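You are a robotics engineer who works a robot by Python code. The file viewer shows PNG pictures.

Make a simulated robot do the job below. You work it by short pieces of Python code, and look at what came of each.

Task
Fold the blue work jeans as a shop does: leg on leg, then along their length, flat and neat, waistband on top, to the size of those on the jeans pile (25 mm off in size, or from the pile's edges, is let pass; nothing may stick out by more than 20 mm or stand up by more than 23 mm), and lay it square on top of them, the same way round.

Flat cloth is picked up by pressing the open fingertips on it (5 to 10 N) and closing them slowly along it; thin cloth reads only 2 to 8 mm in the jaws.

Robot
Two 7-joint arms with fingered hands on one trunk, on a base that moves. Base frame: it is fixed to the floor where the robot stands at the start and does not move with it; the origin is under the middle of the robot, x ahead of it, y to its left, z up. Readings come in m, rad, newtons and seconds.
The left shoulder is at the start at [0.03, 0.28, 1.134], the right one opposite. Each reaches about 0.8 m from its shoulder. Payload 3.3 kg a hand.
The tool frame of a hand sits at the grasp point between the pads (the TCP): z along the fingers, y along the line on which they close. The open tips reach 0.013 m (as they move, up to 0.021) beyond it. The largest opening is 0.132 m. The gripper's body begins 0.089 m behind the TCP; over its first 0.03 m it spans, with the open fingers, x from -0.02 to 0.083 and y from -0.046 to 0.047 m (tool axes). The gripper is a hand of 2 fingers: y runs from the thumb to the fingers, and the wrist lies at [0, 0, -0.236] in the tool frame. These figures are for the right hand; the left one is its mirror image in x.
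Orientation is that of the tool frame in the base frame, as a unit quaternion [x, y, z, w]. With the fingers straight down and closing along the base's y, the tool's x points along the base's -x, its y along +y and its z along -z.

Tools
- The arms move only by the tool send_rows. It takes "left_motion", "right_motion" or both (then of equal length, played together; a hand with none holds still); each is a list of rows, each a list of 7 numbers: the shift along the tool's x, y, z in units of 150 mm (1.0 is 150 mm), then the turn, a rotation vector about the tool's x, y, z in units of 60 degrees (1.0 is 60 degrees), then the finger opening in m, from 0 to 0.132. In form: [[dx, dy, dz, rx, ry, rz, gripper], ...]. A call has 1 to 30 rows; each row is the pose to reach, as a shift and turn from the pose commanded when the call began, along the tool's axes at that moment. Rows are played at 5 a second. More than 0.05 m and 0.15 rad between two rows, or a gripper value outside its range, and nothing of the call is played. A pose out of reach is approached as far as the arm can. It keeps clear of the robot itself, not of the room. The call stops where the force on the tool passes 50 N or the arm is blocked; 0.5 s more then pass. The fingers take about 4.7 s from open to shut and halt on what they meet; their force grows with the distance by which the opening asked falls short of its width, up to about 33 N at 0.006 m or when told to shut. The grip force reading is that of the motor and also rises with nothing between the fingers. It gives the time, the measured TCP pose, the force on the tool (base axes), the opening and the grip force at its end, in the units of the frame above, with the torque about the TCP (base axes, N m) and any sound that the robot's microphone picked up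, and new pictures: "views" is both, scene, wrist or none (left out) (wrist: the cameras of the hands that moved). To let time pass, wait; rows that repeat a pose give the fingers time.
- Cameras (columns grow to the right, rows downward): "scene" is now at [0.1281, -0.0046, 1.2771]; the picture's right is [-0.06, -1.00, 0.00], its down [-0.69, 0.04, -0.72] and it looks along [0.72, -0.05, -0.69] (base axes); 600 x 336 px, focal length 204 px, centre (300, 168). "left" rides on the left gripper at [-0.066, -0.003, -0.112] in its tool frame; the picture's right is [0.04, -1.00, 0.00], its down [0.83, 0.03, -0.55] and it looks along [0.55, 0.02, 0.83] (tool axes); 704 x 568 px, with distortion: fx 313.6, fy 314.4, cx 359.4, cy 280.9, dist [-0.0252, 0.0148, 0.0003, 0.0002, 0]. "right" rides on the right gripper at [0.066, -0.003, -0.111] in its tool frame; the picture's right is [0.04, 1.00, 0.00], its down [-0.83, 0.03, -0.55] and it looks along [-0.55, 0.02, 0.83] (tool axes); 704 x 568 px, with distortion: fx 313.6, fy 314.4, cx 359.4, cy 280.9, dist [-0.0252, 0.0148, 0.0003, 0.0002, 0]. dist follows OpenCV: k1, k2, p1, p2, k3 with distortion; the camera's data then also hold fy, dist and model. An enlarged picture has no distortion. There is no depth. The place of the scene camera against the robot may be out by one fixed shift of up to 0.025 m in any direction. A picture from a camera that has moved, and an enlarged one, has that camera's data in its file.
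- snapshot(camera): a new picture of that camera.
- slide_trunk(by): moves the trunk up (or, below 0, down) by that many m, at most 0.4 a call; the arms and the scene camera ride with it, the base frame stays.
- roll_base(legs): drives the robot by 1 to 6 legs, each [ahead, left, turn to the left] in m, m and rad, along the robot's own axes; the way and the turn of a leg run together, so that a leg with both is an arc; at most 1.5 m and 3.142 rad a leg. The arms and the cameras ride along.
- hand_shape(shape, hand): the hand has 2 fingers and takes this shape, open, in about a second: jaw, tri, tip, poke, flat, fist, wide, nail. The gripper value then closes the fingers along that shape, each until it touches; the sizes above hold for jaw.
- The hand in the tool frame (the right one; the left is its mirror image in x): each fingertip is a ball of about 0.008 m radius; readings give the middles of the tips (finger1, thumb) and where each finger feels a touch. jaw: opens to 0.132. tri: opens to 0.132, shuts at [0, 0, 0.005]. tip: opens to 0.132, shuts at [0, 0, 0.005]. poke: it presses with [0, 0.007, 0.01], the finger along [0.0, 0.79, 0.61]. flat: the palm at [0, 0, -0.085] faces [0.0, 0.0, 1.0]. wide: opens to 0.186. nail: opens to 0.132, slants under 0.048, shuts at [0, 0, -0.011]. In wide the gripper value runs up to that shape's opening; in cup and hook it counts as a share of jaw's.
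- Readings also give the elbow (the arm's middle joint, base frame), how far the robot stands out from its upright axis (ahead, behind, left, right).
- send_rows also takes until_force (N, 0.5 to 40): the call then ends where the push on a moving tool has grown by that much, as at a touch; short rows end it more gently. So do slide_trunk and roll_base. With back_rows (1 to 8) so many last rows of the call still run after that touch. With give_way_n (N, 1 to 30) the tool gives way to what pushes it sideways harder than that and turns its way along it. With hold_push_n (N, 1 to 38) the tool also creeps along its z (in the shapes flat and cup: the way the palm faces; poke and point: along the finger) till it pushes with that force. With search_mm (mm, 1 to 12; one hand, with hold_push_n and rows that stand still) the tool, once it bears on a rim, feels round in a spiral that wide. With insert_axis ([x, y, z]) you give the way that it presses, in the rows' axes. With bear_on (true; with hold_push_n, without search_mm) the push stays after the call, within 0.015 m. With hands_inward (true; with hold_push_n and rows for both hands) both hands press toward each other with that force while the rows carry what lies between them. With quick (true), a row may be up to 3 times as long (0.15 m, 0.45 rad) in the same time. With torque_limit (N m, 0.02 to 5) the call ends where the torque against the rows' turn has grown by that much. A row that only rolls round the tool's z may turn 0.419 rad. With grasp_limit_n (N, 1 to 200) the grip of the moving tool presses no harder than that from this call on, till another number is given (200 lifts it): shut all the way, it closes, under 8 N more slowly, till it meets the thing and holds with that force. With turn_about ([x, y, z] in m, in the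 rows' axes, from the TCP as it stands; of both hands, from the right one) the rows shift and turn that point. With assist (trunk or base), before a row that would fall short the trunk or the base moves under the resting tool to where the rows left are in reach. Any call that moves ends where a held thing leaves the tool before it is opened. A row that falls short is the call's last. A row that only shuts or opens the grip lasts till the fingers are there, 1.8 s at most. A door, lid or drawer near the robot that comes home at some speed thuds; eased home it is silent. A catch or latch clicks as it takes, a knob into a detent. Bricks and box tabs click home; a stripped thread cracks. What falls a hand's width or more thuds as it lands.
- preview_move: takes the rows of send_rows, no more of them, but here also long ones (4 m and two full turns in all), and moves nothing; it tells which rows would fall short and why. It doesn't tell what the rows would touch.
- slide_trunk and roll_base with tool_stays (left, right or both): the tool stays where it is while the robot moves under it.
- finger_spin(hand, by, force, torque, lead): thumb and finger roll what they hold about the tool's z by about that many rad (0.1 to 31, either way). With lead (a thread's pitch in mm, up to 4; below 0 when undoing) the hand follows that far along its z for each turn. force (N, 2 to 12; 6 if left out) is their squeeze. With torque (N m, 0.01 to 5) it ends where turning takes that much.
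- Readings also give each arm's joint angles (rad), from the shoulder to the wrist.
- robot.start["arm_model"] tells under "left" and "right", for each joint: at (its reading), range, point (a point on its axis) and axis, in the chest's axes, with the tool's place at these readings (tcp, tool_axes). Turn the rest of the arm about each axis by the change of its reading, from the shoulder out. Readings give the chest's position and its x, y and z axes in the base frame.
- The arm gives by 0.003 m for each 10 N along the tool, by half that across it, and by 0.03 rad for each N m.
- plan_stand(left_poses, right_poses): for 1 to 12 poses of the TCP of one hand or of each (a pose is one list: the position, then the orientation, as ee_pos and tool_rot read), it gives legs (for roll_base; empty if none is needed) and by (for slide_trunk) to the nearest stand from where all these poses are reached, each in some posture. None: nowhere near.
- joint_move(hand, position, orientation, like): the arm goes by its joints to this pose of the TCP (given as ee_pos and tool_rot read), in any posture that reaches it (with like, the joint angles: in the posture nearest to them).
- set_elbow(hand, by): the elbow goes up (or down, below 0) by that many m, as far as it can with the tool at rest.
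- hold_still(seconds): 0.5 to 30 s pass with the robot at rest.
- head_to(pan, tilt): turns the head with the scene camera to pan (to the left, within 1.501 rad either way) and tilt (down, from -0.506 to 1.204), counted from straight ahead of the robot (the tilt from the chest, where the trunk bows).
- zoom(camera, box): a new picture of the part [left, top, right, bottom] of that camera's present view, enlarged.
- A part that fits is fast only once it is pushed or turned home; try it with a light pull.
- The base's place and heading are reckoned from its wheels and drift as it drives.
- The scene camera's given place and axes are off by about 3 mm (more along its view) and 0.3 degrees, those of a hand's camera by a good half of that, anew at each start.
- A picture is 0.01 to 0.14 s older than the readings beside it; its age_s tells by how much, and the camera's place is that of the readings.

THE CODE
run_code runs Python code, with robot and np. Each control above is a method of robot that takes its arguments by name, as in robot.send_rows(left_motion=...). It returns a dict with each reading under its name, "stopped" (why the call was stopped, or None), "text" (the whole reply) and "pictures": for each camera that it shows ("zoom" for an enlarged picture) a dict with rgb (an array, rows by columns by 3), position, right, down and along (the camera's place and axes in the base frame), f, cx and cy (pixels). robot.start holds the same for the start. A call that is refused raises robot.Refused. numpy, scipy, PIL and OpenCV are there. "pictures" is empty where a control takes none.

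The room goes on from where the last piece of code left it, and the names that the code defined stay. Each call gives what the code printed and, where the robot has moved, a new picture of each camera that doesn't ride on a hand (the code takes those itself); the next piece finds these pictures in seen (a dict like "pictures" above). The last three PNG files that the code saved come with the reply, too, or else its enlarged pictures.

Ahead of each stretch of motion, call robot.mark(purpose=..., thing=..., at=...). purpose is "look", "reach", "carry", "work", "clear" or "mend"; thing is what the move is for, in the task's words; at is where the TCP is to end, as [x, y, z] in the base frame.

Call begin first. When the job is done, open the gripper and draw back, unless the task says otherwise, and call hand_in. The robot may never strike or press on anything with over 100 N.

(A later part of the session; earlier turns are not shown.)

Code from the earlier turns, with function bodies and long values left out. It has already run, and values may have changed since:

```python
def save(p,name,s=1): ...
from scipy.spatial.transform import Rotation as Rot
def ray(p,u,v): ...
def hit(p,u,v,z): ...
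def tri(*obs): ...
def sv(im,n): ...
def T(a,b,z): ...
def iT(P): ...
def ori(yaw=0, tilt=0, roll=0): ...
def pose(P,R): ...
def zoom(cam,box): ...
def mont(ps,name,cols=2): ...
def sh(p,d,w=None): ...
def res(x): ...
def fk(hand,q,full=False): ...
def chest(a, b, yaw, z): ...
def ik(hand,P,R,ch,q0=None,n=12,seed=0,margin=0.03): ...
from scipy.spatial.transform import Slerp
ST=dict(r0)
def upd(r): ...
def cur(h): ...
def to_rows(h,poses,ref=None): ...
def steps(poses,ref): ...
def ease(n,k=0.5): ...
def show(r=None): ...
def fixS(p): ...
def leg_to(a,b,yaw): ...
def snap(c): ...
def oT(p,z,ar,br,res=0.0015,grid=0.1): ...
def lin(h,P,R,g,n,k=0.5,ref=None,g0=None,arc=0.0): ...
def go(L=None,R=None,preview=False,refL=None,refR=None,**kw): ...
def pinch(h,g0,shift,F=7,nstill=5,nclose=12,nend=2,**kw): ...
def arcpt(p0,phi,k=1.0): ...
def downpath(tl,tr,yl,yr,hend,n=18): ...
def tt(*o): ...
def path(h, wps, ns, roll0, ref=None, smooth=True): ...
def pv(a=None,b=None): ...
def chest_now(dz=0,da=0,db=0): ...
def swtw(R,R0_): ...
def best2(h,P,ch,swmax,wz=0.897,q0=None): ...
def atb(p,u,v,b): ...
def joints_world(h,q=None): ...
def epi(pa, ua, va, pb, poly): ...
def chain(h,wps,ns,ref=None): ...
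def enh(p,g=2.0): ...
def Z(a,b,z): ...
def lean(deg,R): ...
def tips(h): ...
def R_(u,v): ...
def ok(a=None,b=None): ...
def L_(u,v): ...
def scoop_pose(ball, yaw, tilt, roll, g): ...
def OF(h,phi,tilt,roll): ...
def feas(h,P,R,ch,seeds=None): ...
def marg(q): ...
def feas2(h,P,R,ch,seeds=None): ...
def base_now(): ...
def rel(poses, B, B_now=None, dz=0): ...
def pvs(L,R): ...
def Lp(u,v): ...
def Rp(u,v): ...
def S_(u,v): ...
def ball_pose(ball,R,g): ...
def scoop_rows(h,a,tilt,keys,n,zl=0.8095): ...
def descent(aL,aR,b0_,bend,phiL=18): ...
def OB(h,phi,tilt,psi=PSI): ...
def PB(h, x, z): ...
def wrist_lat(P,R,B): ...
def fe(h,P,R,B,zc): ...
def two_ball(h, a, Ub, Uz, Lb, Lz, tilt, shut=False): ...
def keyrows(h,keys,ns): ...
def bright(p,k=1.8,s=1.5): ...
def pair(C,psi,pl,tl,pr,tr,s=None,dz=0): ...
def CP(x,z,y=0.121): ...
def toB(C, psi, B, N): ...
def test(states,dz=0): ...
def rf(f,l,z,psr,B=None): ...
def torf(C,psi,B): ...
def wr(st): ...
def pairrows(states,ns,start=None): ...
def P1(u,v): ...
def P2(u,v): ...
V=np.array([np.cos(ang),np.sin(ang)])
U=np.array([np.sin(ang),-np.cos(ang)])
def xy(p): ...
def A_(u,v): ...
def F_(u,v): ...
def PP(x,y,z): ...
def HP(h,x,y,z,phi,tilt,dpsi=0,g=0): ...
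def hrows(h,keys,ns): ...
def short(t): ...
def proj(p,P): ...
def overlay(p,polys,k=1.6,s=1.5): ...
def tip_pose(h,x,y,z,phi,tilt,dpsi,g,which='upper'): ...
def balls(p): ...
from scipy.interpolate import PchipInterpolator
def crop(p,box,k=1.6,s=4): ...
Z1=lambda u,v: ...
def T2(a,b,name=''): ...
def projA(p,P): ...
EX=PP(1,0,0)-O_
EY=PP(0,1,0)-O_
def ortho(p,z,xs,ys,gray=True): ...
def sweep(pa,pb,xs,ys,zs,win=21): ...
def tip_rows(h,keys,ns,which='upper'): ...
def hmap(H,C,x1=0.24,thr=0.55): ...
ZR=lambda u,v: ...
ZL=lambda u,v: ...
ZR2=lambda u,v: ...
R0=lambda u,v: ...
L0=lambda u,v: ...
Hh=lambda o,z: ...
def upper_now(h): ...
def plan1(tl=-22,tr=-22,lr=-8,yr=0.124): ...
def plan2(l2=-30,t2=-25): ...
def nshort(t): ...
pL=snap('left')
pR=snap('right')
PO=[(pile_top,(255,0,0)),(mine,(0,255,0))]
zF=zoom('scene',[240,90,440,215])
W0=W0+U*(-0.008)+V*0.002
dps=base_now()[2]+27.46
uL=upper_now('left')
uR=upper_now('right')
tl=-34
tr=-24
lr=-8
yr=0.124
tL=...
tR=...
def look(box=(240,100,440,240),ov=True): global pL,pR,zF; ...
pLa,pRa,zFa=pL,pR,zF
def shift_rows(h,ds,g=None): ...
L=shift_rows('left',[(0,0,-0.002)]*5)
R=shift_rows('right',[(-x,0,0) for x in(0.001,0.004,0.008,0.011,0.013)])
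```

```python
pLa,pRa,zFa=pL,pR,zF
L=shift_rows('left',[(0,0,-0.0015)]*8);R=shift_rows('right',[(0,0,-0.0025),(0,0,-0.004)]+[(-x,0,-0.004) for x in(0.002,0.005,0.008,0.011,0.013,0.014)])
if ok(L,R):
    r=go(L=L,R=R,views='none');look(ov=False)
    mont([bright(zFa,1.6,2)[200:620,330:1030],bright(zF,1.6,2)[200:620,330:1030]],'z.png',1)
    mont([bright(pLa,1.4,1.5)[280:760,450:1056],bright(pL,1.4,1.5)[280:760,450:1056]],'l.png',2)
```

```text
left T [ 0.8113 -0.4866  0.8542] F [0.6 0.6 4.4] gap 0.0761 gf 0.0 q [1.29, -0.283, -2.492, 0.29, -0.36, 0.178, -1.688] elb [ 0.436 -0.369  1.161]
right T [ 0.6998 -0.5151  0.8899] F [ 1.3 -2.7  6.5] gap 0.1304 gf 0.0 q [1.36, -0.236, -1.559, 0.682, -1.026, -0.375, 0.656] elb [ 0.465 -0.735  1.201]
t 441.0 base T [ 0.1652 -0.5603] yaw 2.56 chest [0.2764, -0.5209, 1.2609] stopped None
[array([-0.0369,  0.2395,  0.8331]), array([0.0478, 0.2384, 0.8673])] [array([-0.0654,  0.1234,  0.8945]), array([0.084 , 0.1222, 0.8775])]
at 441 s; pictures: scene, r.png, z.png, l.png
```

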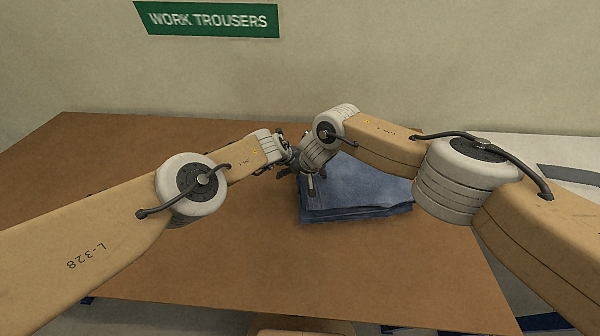

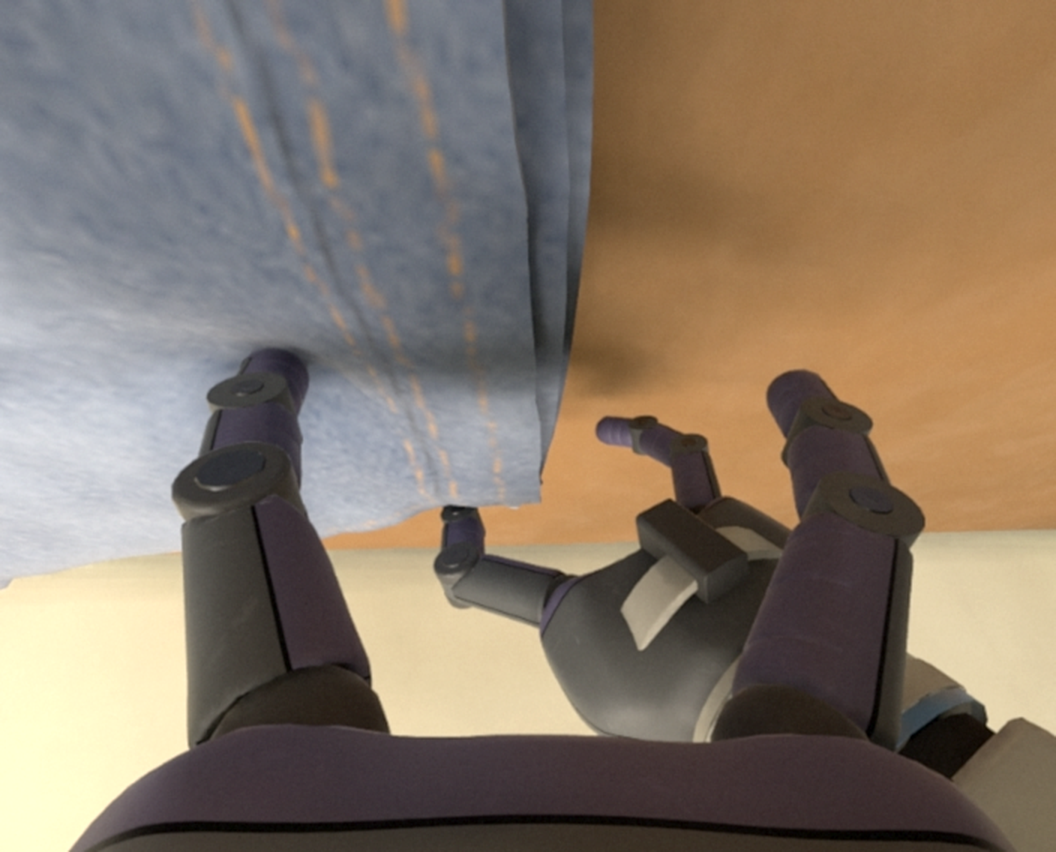

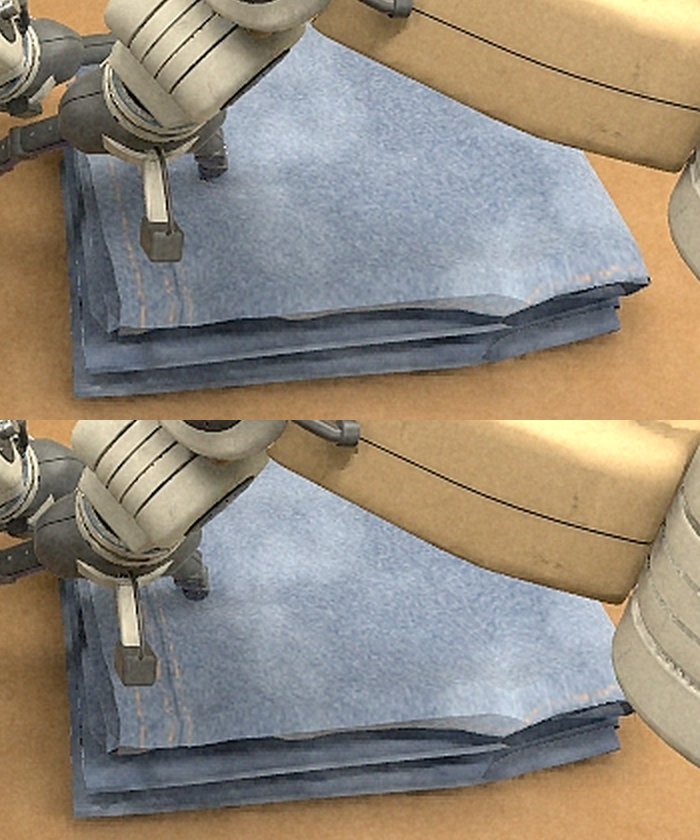

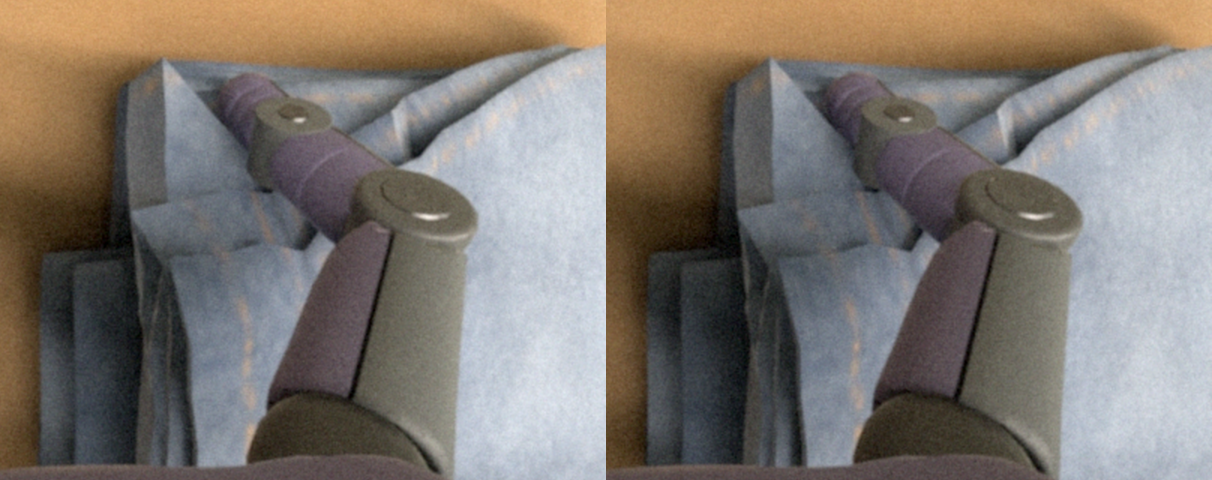

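```python
RP=Rot.from_matrix(np.array([EX,EY,[0,0,1.]]).T)
def ONear(t,side,yaw=0):
    t=np.radians(t);z=np.array([0,np.sin(t),-np.cos(t)]);x=np.array([side,0,0.]);y=np.cross(z,x)
    return RP*Rot.from_euler('z',np.radians(yaw))*Rot.from_matrix(np.array([x,y,z]).T)
def low_pose(x,y,z,t,g,side,yaw=0,zo=0.005):
    R_=ONear(t,side,yaw);s=g/2+0.008;c=[R_.apply([0,s,zo]),R_.apply([0,-s,zo])];k=c[0] if c[0][2]<c[1][2] else c[1]
    return (PP(x,y,z)-k,R_,g)
print([l for l in r['text'].split('\n') if 'allow a turn' in l or 'fingertips' in l])
P0,R0_=cur('right')
def approach(side,yaw=0,n=20):
    A=low_pose(0.06,-0.028,0.863,40,0.055,side,yaw)
    s=ease(n,0.5);c=xy(iT(P0));a=xy(iT(A[0]))
    f=PchipInterpolator([0,0.2,0.5,0.8,1],np.array([c,c+[0.003,-0.008,0.04],[0.06,0.03,0.965],[0.06,a[1]-0.02,0.915],a]))
    sl=Slerp([0,1],Rot.concatenate([R0_,A[1]]));w=np.clip((s-0.12)/0.75,0,1);w=0.5*w+0.5*(0.5-0.5*np.cos(np.pi*w))
    return [(PP(*f(s[i])),sl(w[i]),max(0.055,0.132-0.0052*(i+1))) for i in range(n)]
for side in(1,-1):
  for yaw in(0,):
    R=approach(side,yaw)
    Rs=[low_pose(*k,side,yaw) for k in[(0.06,0.022,0.86,40,0.055),(0.06,0.042,0.88,55,0.04),(0.06,0.042,0.88,55,0.005),(0.034,0.042,0.88,55,0.005),(0.034,-0.03,0.865,40,0.05)]]
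    print(side,yaw,steps(R,cur('right')),short(pvs(None,R+Rs)),min(min(b[2] for b in balls(p)) for p in R[3:-4]))
```

```text
['left_fingertips: [[-0.0004, 0.0452, 0.0055], [0.0007, -0.0461, 0.0051]]', 'right_fingertips: [[-0.0002, 0.0743, 0.0047], [0.0002, -0.0761, 0.0037]]', "left joints allow a turn about the tool's z of: [0.0, -4.538]", "right joints allow a turn about the tool's z of: [1.396, -1.92]"]
1 0 (np.float64(0.026487404798793357), 0.18094314993651758) every row is in reach 0.882
-1 0 (np.float64(0.026487404798793357), 0.16690686998577242) right row 5, 6, 7, 14, 15, 16, 17, 18, 19 the arm would meet the other arm 0.01 0.8819
at 441 s; pictures: scene
```

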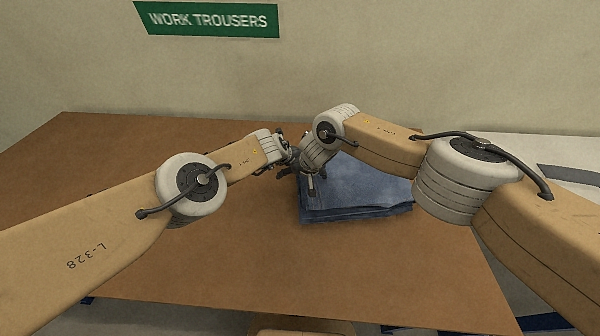

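```python
R=approach(1,0,25)
for p in R[::2]: print([b.round(3) for b in balls(p)],round(p[2],3))
st=steps(R,cur('right'));print(st)
clear=all(not(-0.012<b[0]<0.37 and -0.012<b[1]<0.28 and b[2]<0.904) for p in R[4:-2] for b in balls(p));print(clear)
if clear and st[1]<0.15 and ok(None,R):
    robot.mark(purpose='reach',thing='fly edge of the blue work jeans (top layer)',at=[float(v) for v in R[-1][0]])
    r=go(R=R,views='none');look()
```

```text
[array([-0.062,  0.123,  0.9  ]), array([0.079, 0.122, 0.883])] 0.127
[array([-0.057,  0.122,  0.912]), array([0.075, 0.121, 0.896])] 0.116
[array([-0.05 ,  0.117,  0.924]), array([0.071, 0.12 , 0.912])] 0.106
[array([-0.042,  0.104,  0.932]), array([0.069, 0.119, 0.93 ])] 0.096
[array([-0.018,  0.073,  0.941]), array([0.079, 0.102, 0.95 ])] 0.085
[array([0.014, 0.032, 0.947]), array([0.091, 0.075, 0.969])] 0.075
[array([0.033, 0.001, 0.945]), array([0.087, 0.052, 0.977])] 0.064
[array([ 0.044, -0.024,  0.928]), array([0.076, 0.028, 0.965])] 0.055
[array([ 0.052, -0.043,  0.905]), array([0.068, 0.011, 0.947])] 0.055
[array([ 0.057, -0.049,  0.888]), array([0.063, 0.006, 0.933])] 0.055
[array([ 0.06 , -0.045,  0.877]), array([0.06 , 0.01 , 0.923])] 0.055
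[array([ 0.06 , -0.037,  0.869]), array([0.06 , 0.017, 0.915])] 0.055
[array([ 0.06 , -0.029,  0.864]), array([0.06 , 0.026, 0.909])] 0.055
(np.float64(0.021440348360003858), 0.14570652747181775)
True
left T [ 0.8112 -0.4866  0.8541] F [ 1.  -0.9  4.7] gap 0.0752 gf 0.1 q [1.292, -0.283, -2.52, 0.3, -0.344, 0.182, -1.658] elb [ 0.436 -0.368  1.161]
right T [ 0.587  -0.5869  0.8863] F [0.3 1.  1.2] gap 0.0541 gf 0.2 q [1.595, -0.122, -2.155, 1.801, -1.117, -0.805, 0.22] elb [ 0.484 -0.771  1.25 ]
t 447.4 base T [ 0.1653 -0.5602] yaw 2.56 chest [0.2763, -0.5208, 1.2616] stopped None
[array([-0.0369,  0.2395,  0.8329]), array([0.0477, 0.2383, 0.8674])] [array([ 0.0559, -0.0276,  0.8599]), array([0.0568, 0.027 , 0.9048])]
at 448 s; pictures: scene, l.png, r.png, z.png
```

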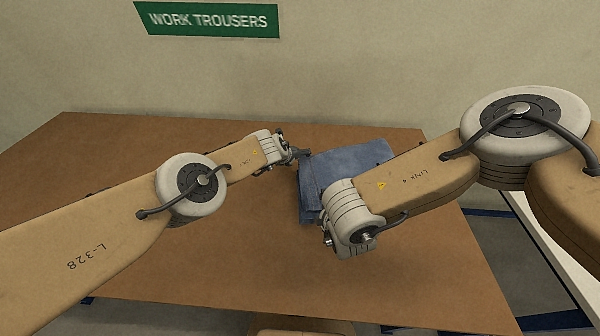

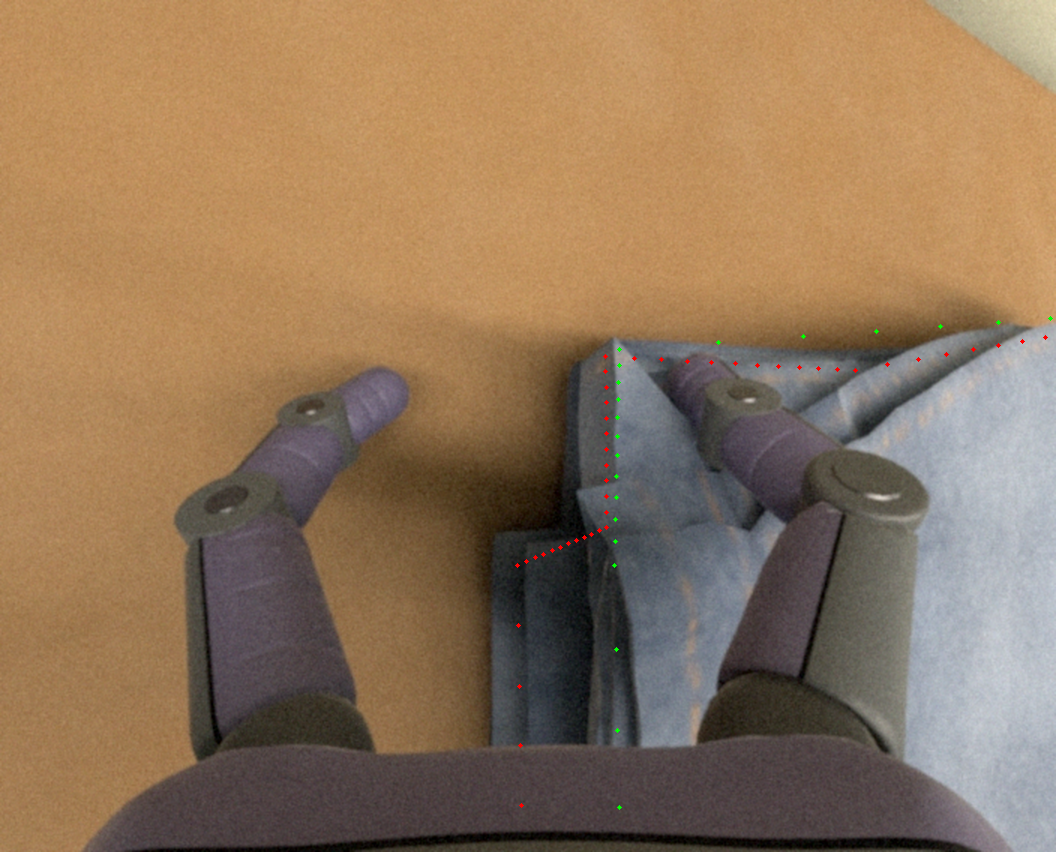

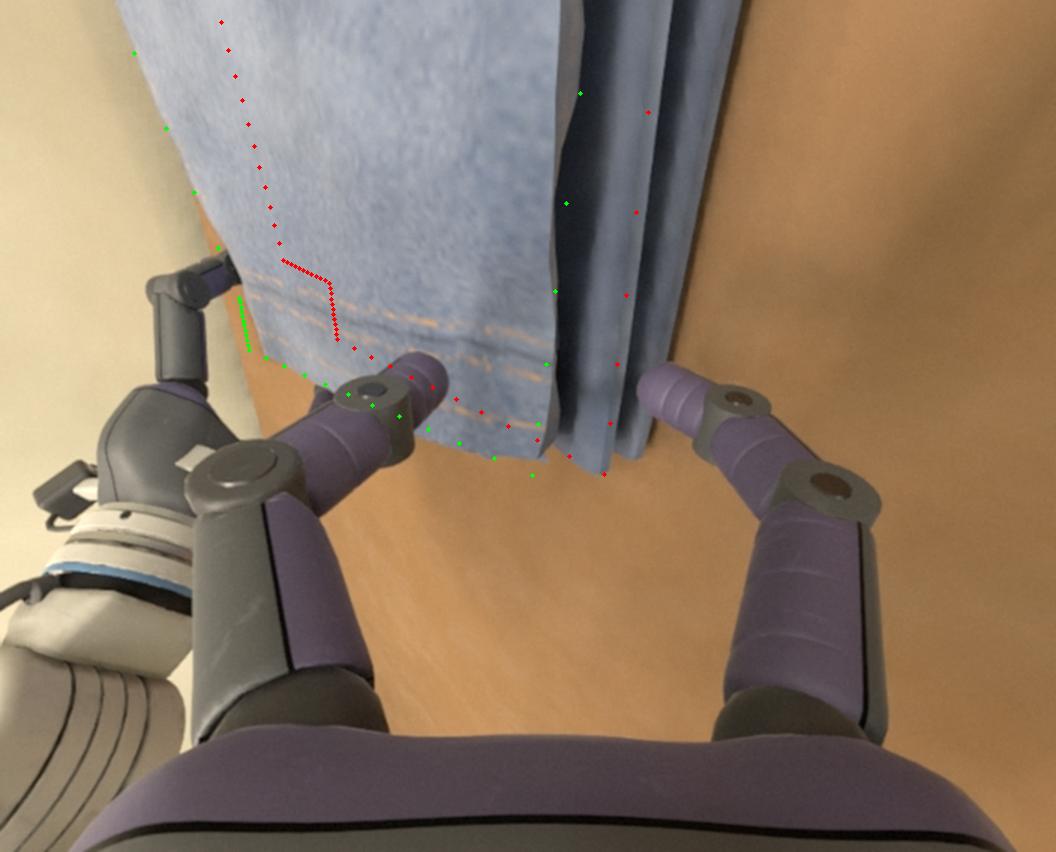

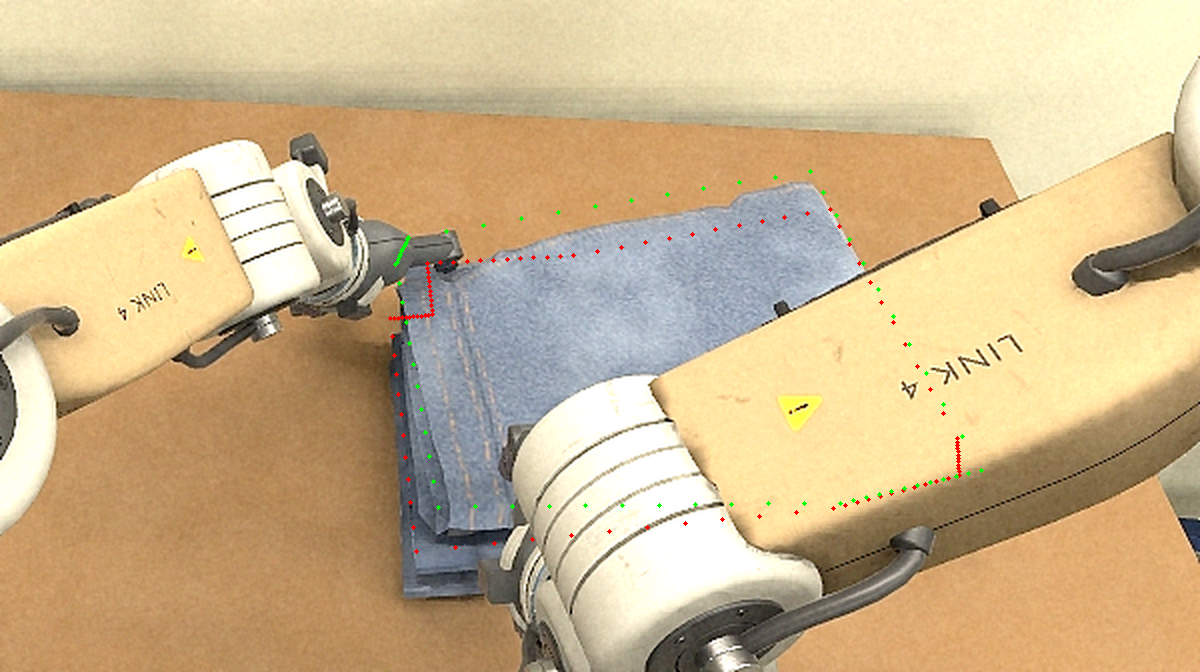

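```python
print(balls((*cur('right'),0.054)))
def low_rows(keys,ns,side=1,yaw=0):
    K=np.array(keys,float);t=np.r_[0,np.cumsum(ns)].astype(float);n=int(t[-1]);f=PchipInterpolator(t,K)
    return [low_pose(*k,side,yaw) for k in f(np.minimum(ease(n,0.5)*n,n))]
kS=[(0.056,-0.0276,0.860,40,0.055),(0.056,0.020,0.8595,40,0.055),(0.056,0.031,0.870,46,0.05),(0.056,0.040,0.878,54,0.042)]
R=low_rows(kS,[6,3,3])
print(steps(R,cur('right')),balls(R[-1]))
if ok(None,R):
    r=go(R=R,views='none');look(ov=False)
```

```text
[array([ 0.0561, -0.0281,  0.8609]), array([0.0569, 0.0257, 0.9056])]
(np.float64(0.00903675149733638), 0.05481682890192577) [array([0.056 , 0.0392, 0.8786]), array([0.056 , 0.0733, 0.9255])]
left T [ 0.8109 -0.4855  0.8535] F [-0.3  1.1  4.6] gap 0.0747 gf 0.1 q [1.292, -0.283, -2.51, 0.297, -0.351, 0.18, -1.67] elb [ 0.436 -0.368  1.161]
right T [ 0.642  -0.5749  0.9053] F [0.  0.9 1.4] gap 0.0416 gf 0.1 q [1.517, -0.127, -2.171, 1.662, -1.063, -1.063, 0.091] elb [ 0.482 -0.77   1.228]
t 450.3 base T [ 0.1653 -0.5602] yaw 2.56 chest [0.2762, -0.5203, 1.2614] stopped None
[array([-0.038 ,  0.2393,  0.8325]), array([0.0452, 0.2383, 0.8676])] [array([0.0557, 0.04  , 0.8784]), array([0.056 , 0.0743, 0.9257])]
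at 451 s; pictures: scene, l.png, r.png, z.png
```

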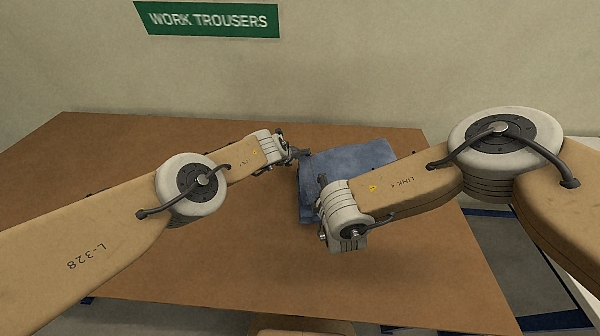

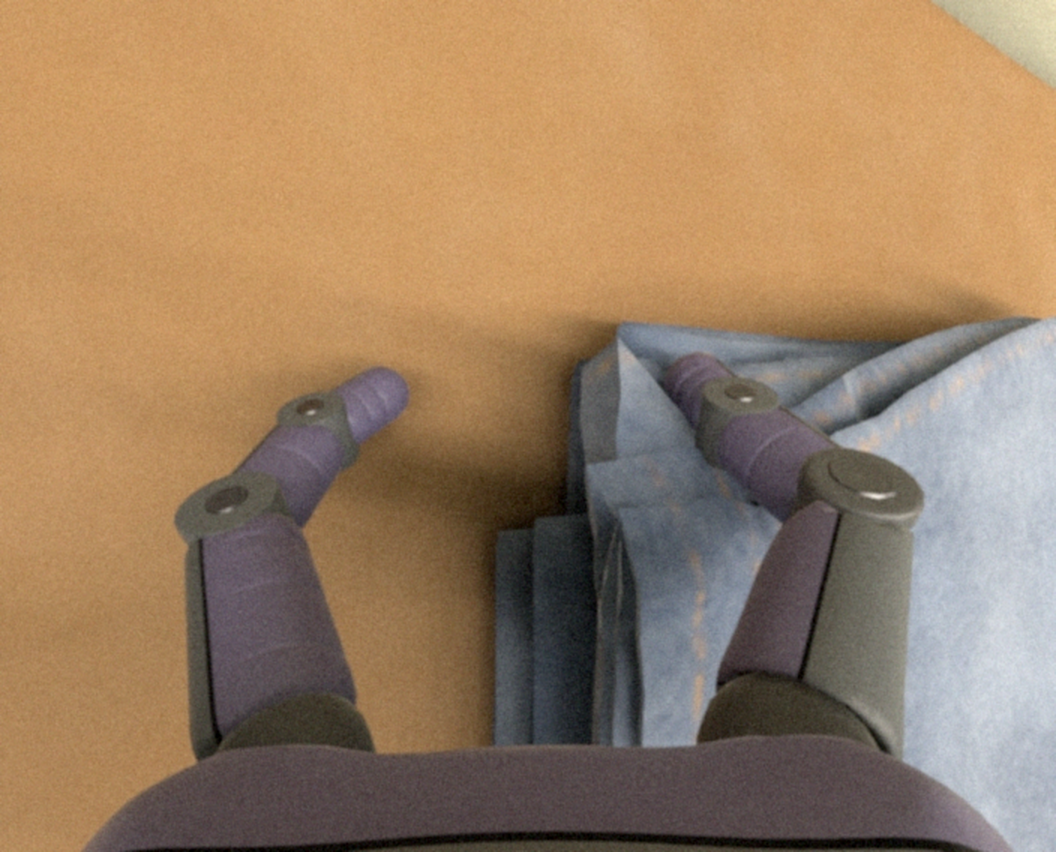

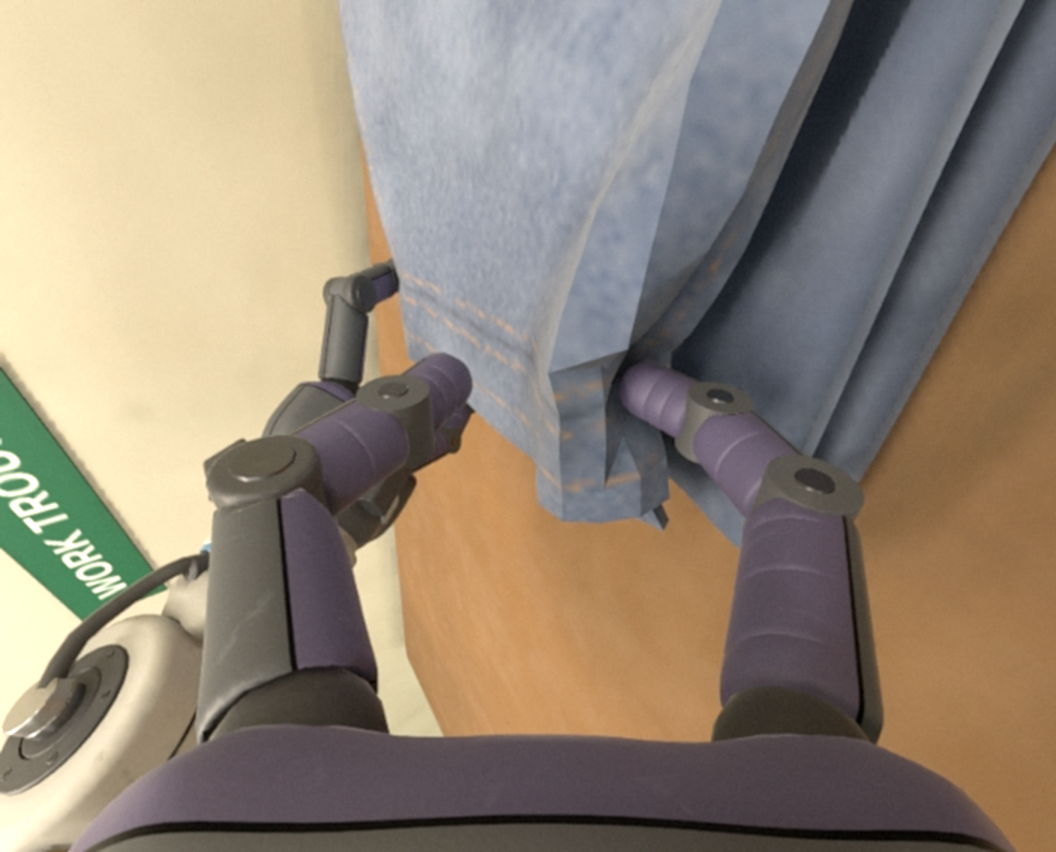

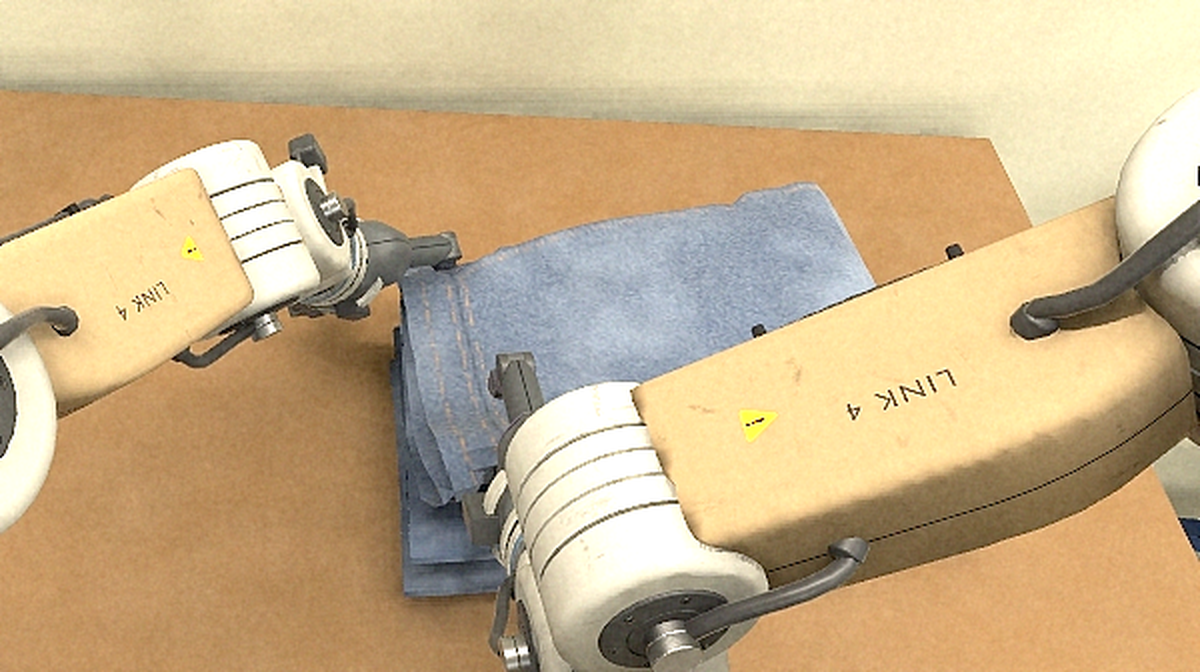

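```python
zr=zoom('right',[320,150,540,380]);sv(bright(zr,1.6,1.7),'r.png')
z1=zoom('scene',[285,175,355,235]);sv(bright(z1,2,2),'z.png')
print(xy(iT(np.array(pR['position']))),ST.get('right_touch'))
print('pile top far wb',Hh(Lp(535,517),0.846),'before',Hh((pLa,527/1.5,541/1.5),0.846),'bottom',Hh(Lp(497,531),0.819),Hh((pLa,493/1.5,535/1.5),0.819))
print('near corner scene',Hh(F_(410,558),0.835),Hh((zFa,415/2,572/2),0.835))
```

```text
[ 0.1203 -0.0362  0.9717] [[-0.0054, 0.0299, 0.0149], None]
pile top far wb [0.0025 0.202  0.846 ] before [0.0016 0.1955 0.846 ] bottom [-0.0015  0.1933  0.819 ] [-0.0012  0.1922  0.819 ]
near corner scene [-0.0077 -0.0031  0.835 ] [-0.0055 -0.0133  0.835 ]
at 451 s; pictures: r.png, z.png
```

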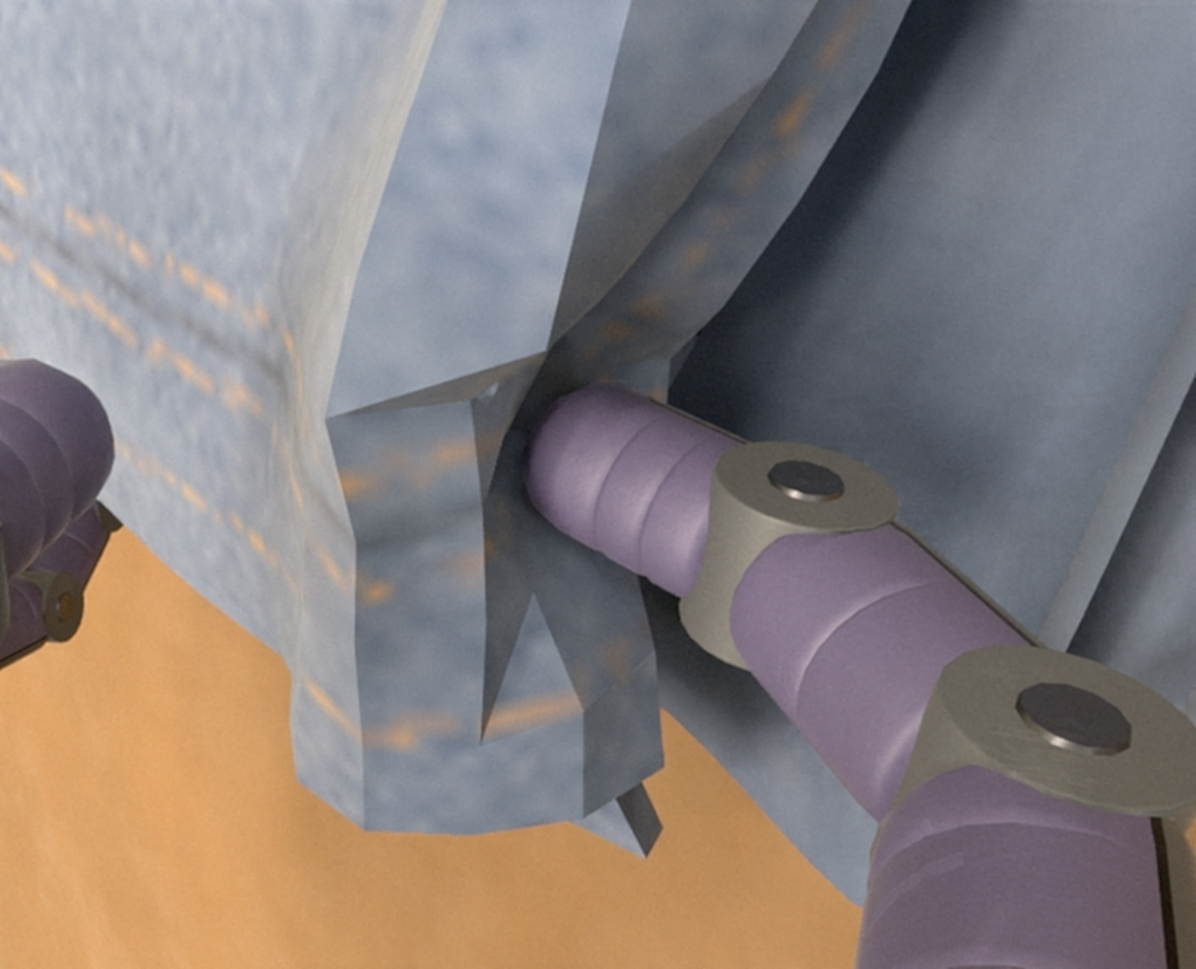

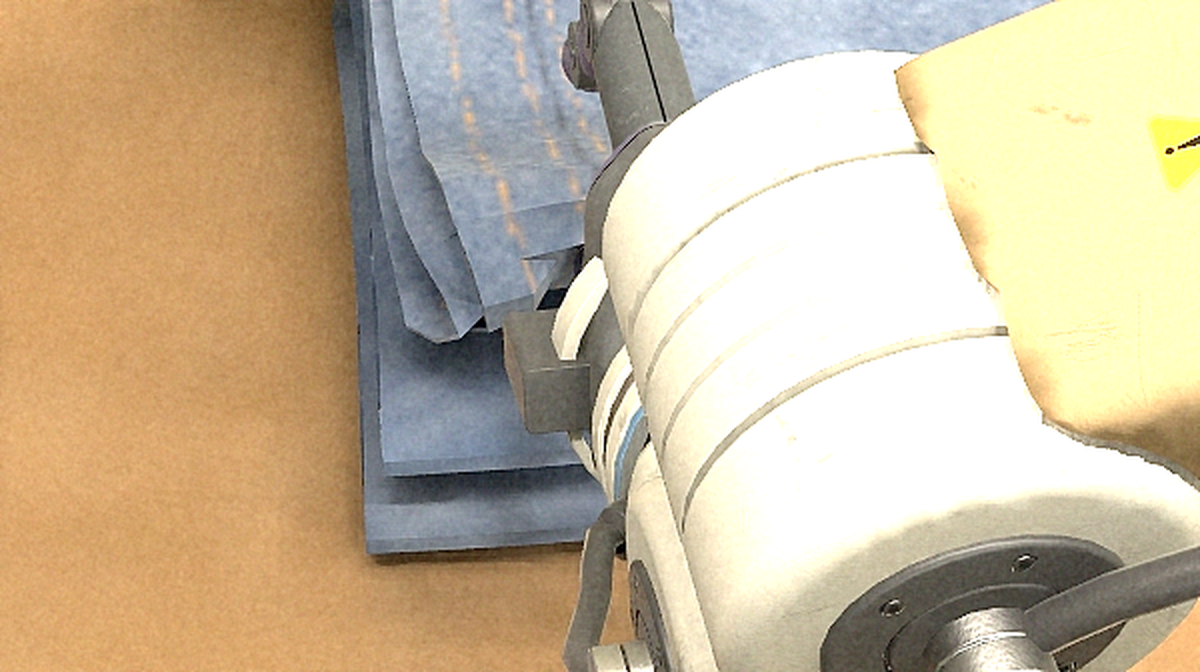

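```python
R=[]
for g in np.r_[np.arange(0.037,0.008,-0.005)]:
    R.append(low_pose(0.056,0.040,0.878,54,g,1))
p=low_pose(0.056,0.040,0.878,54,0.008,1)
R+=[(p[0],p[1],0.0)]*5
print(steps(R,cur('right')))
if ok(None,R):
    r=go(R=R,views='none',grasp_limit_n=15);look(ov=False)
```

```text
(np.float64(0.0030787536117704768), 0.004203095701160165)
left T [ 0.811  -0.4855  0.8533] F [0.  0.8 4. ] gap 0.0759 gf 0.1 q [1.292, -0.281, -2.496, 0.297, -0.356, 0.176, -1.682] elb [ 0.436 -0.368  1.161]
right T [ 0.633  -0.5764  0.8899] F [0.3 0.8 1.4] gap 0.0129 gf 15.0 q [1.464, -0.113, -2.169, 1.656, -1.04, -1.108, 0.058] elb [ 0.48  -0.774  1.212]
t 453.0 base T [ 0.1653 -0.5602] yaw 2.56 chest [0.2764, -0.5204, 1.2611] stopped None
[array([-0.038 ,  0.2394,  0.8322]), array([0.0459, 0.2384, 0.8668])] [array([0.0553, 0.0403, 0.8815]), array([0.0557, 0.0521, 0.8971])]
at 453 s; pictures: scene, l.png, r.png, z.png
```

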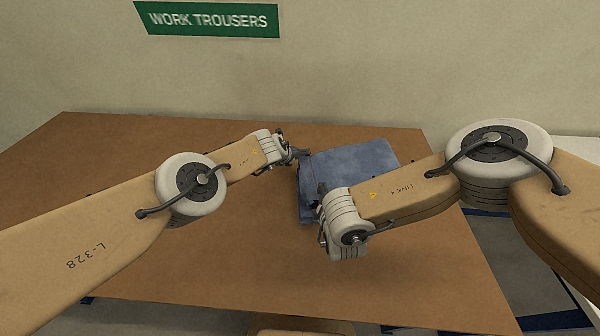

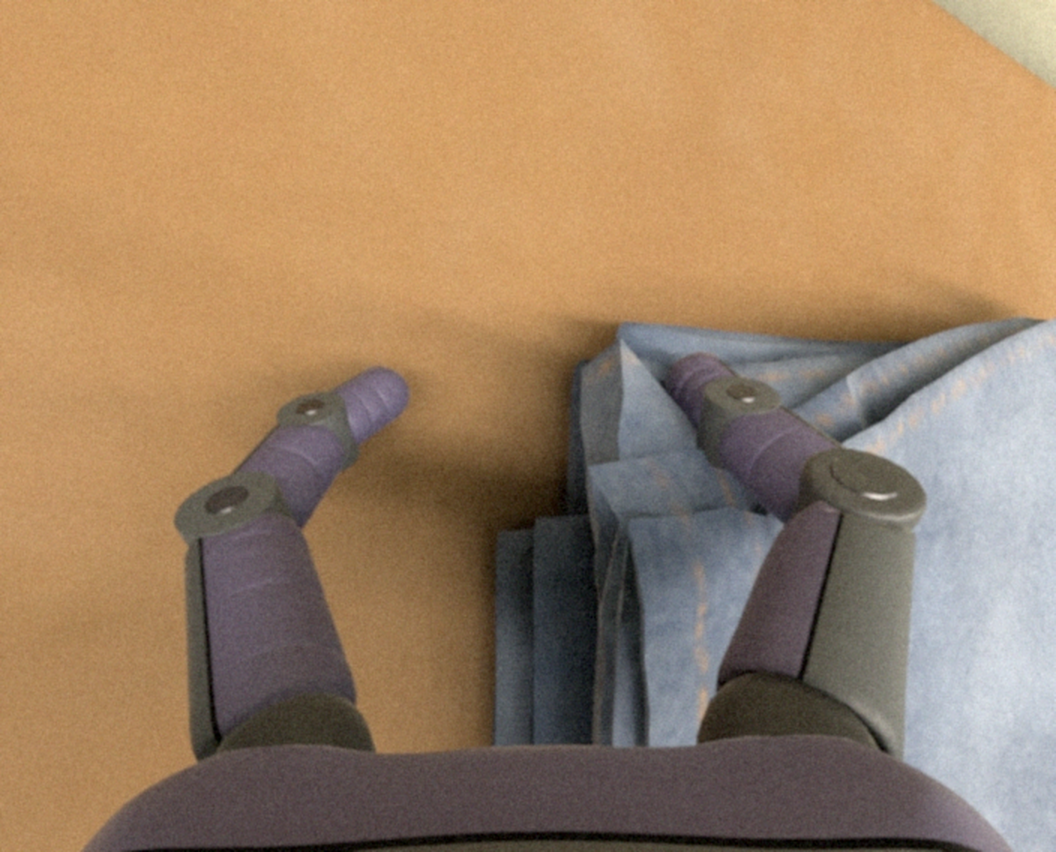

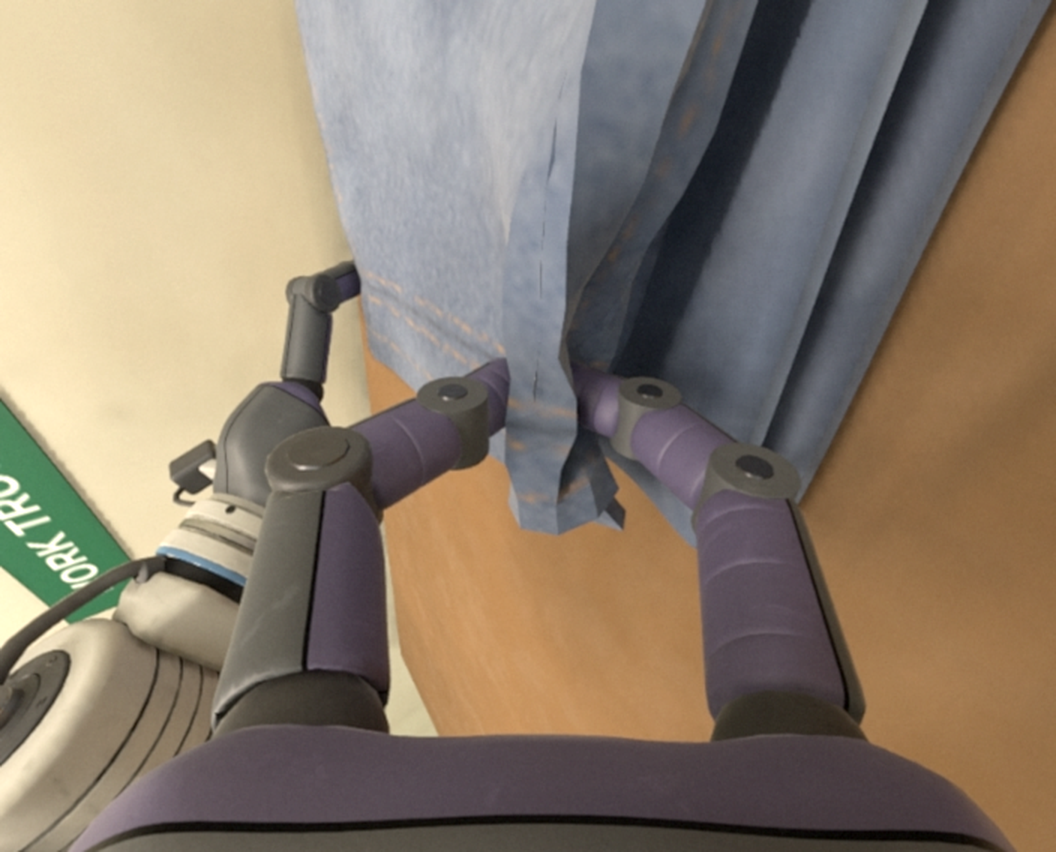

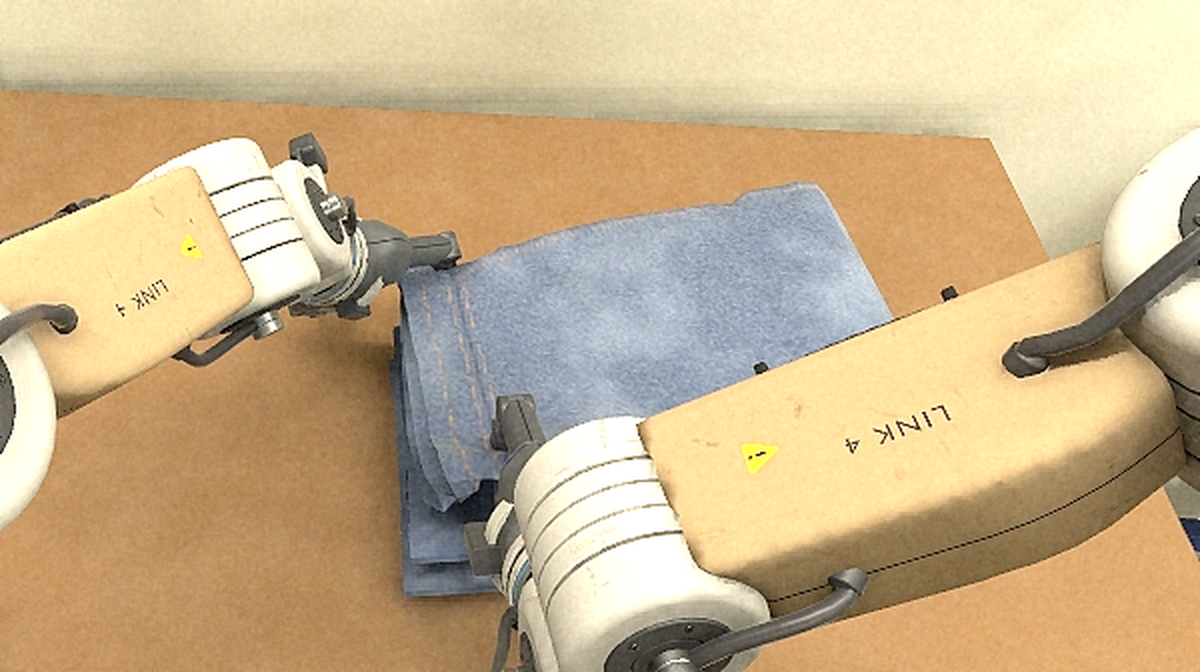

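```python
pLa,pRa,zFa=pL,pR,zF
R=shift_rows('right',[(-x,-x*0.3,x*0.15) for x in(0.002,0.005,0.009,0.012,0.014)],0.0)
robot.mark(purpose='work',thing='top layer of the blue work jeans (draw left to lengthen the fold)',at=[float(v) for v in R[-1][0]])
def cmp():
    mont([bright(zFa,1.6,2)[150:620,330:1030],bright(zF,1.6,2)[150:620,330:1030]],'z.png',1)
    mont([bright(pLa,1.4,1.5)[280:760,450:1056],bright(pL,1.4,1.5)[280:760,450:1056]],'l.png',2)
if ok(None,R):
    r=go(R=R,views='none');look(ov=False);cmp()
```

```text
left T [ 0.8111 -0.4853  0.8531] F [0.6 1.1 3.8] gap 0.075 gf 0.0 q [1.29, -0.281, -2.496, 0.297, -0.358, 0.175, -1.682] elb [ 0.436 -0.368  1.161]
right T [ 0.6259 -0.5638  0.8923] F [1.1 0.  1.4] gap 0.0101 gf 15.1 q [1.433, -0.143, -2.121, 1.632, -1.121, -1.121, 0.087] elb [ 0.477 -0.765  1.205]
t 454.8 base T [ 0.1653 -0.5602] yaw 2.56 chest [0.2767, -0.5204, 1.2612] stopped None
[array([-0.0382,  0.2395,  0.8321]), array([0.0457, 0.2385, 0.8665])] [array([0.0415, 0.036 , 0.8825]), array([0.042 , 0.0477, 0.8995])]
at 455 s; pictures: scene, r.png, z.png, l.png
```

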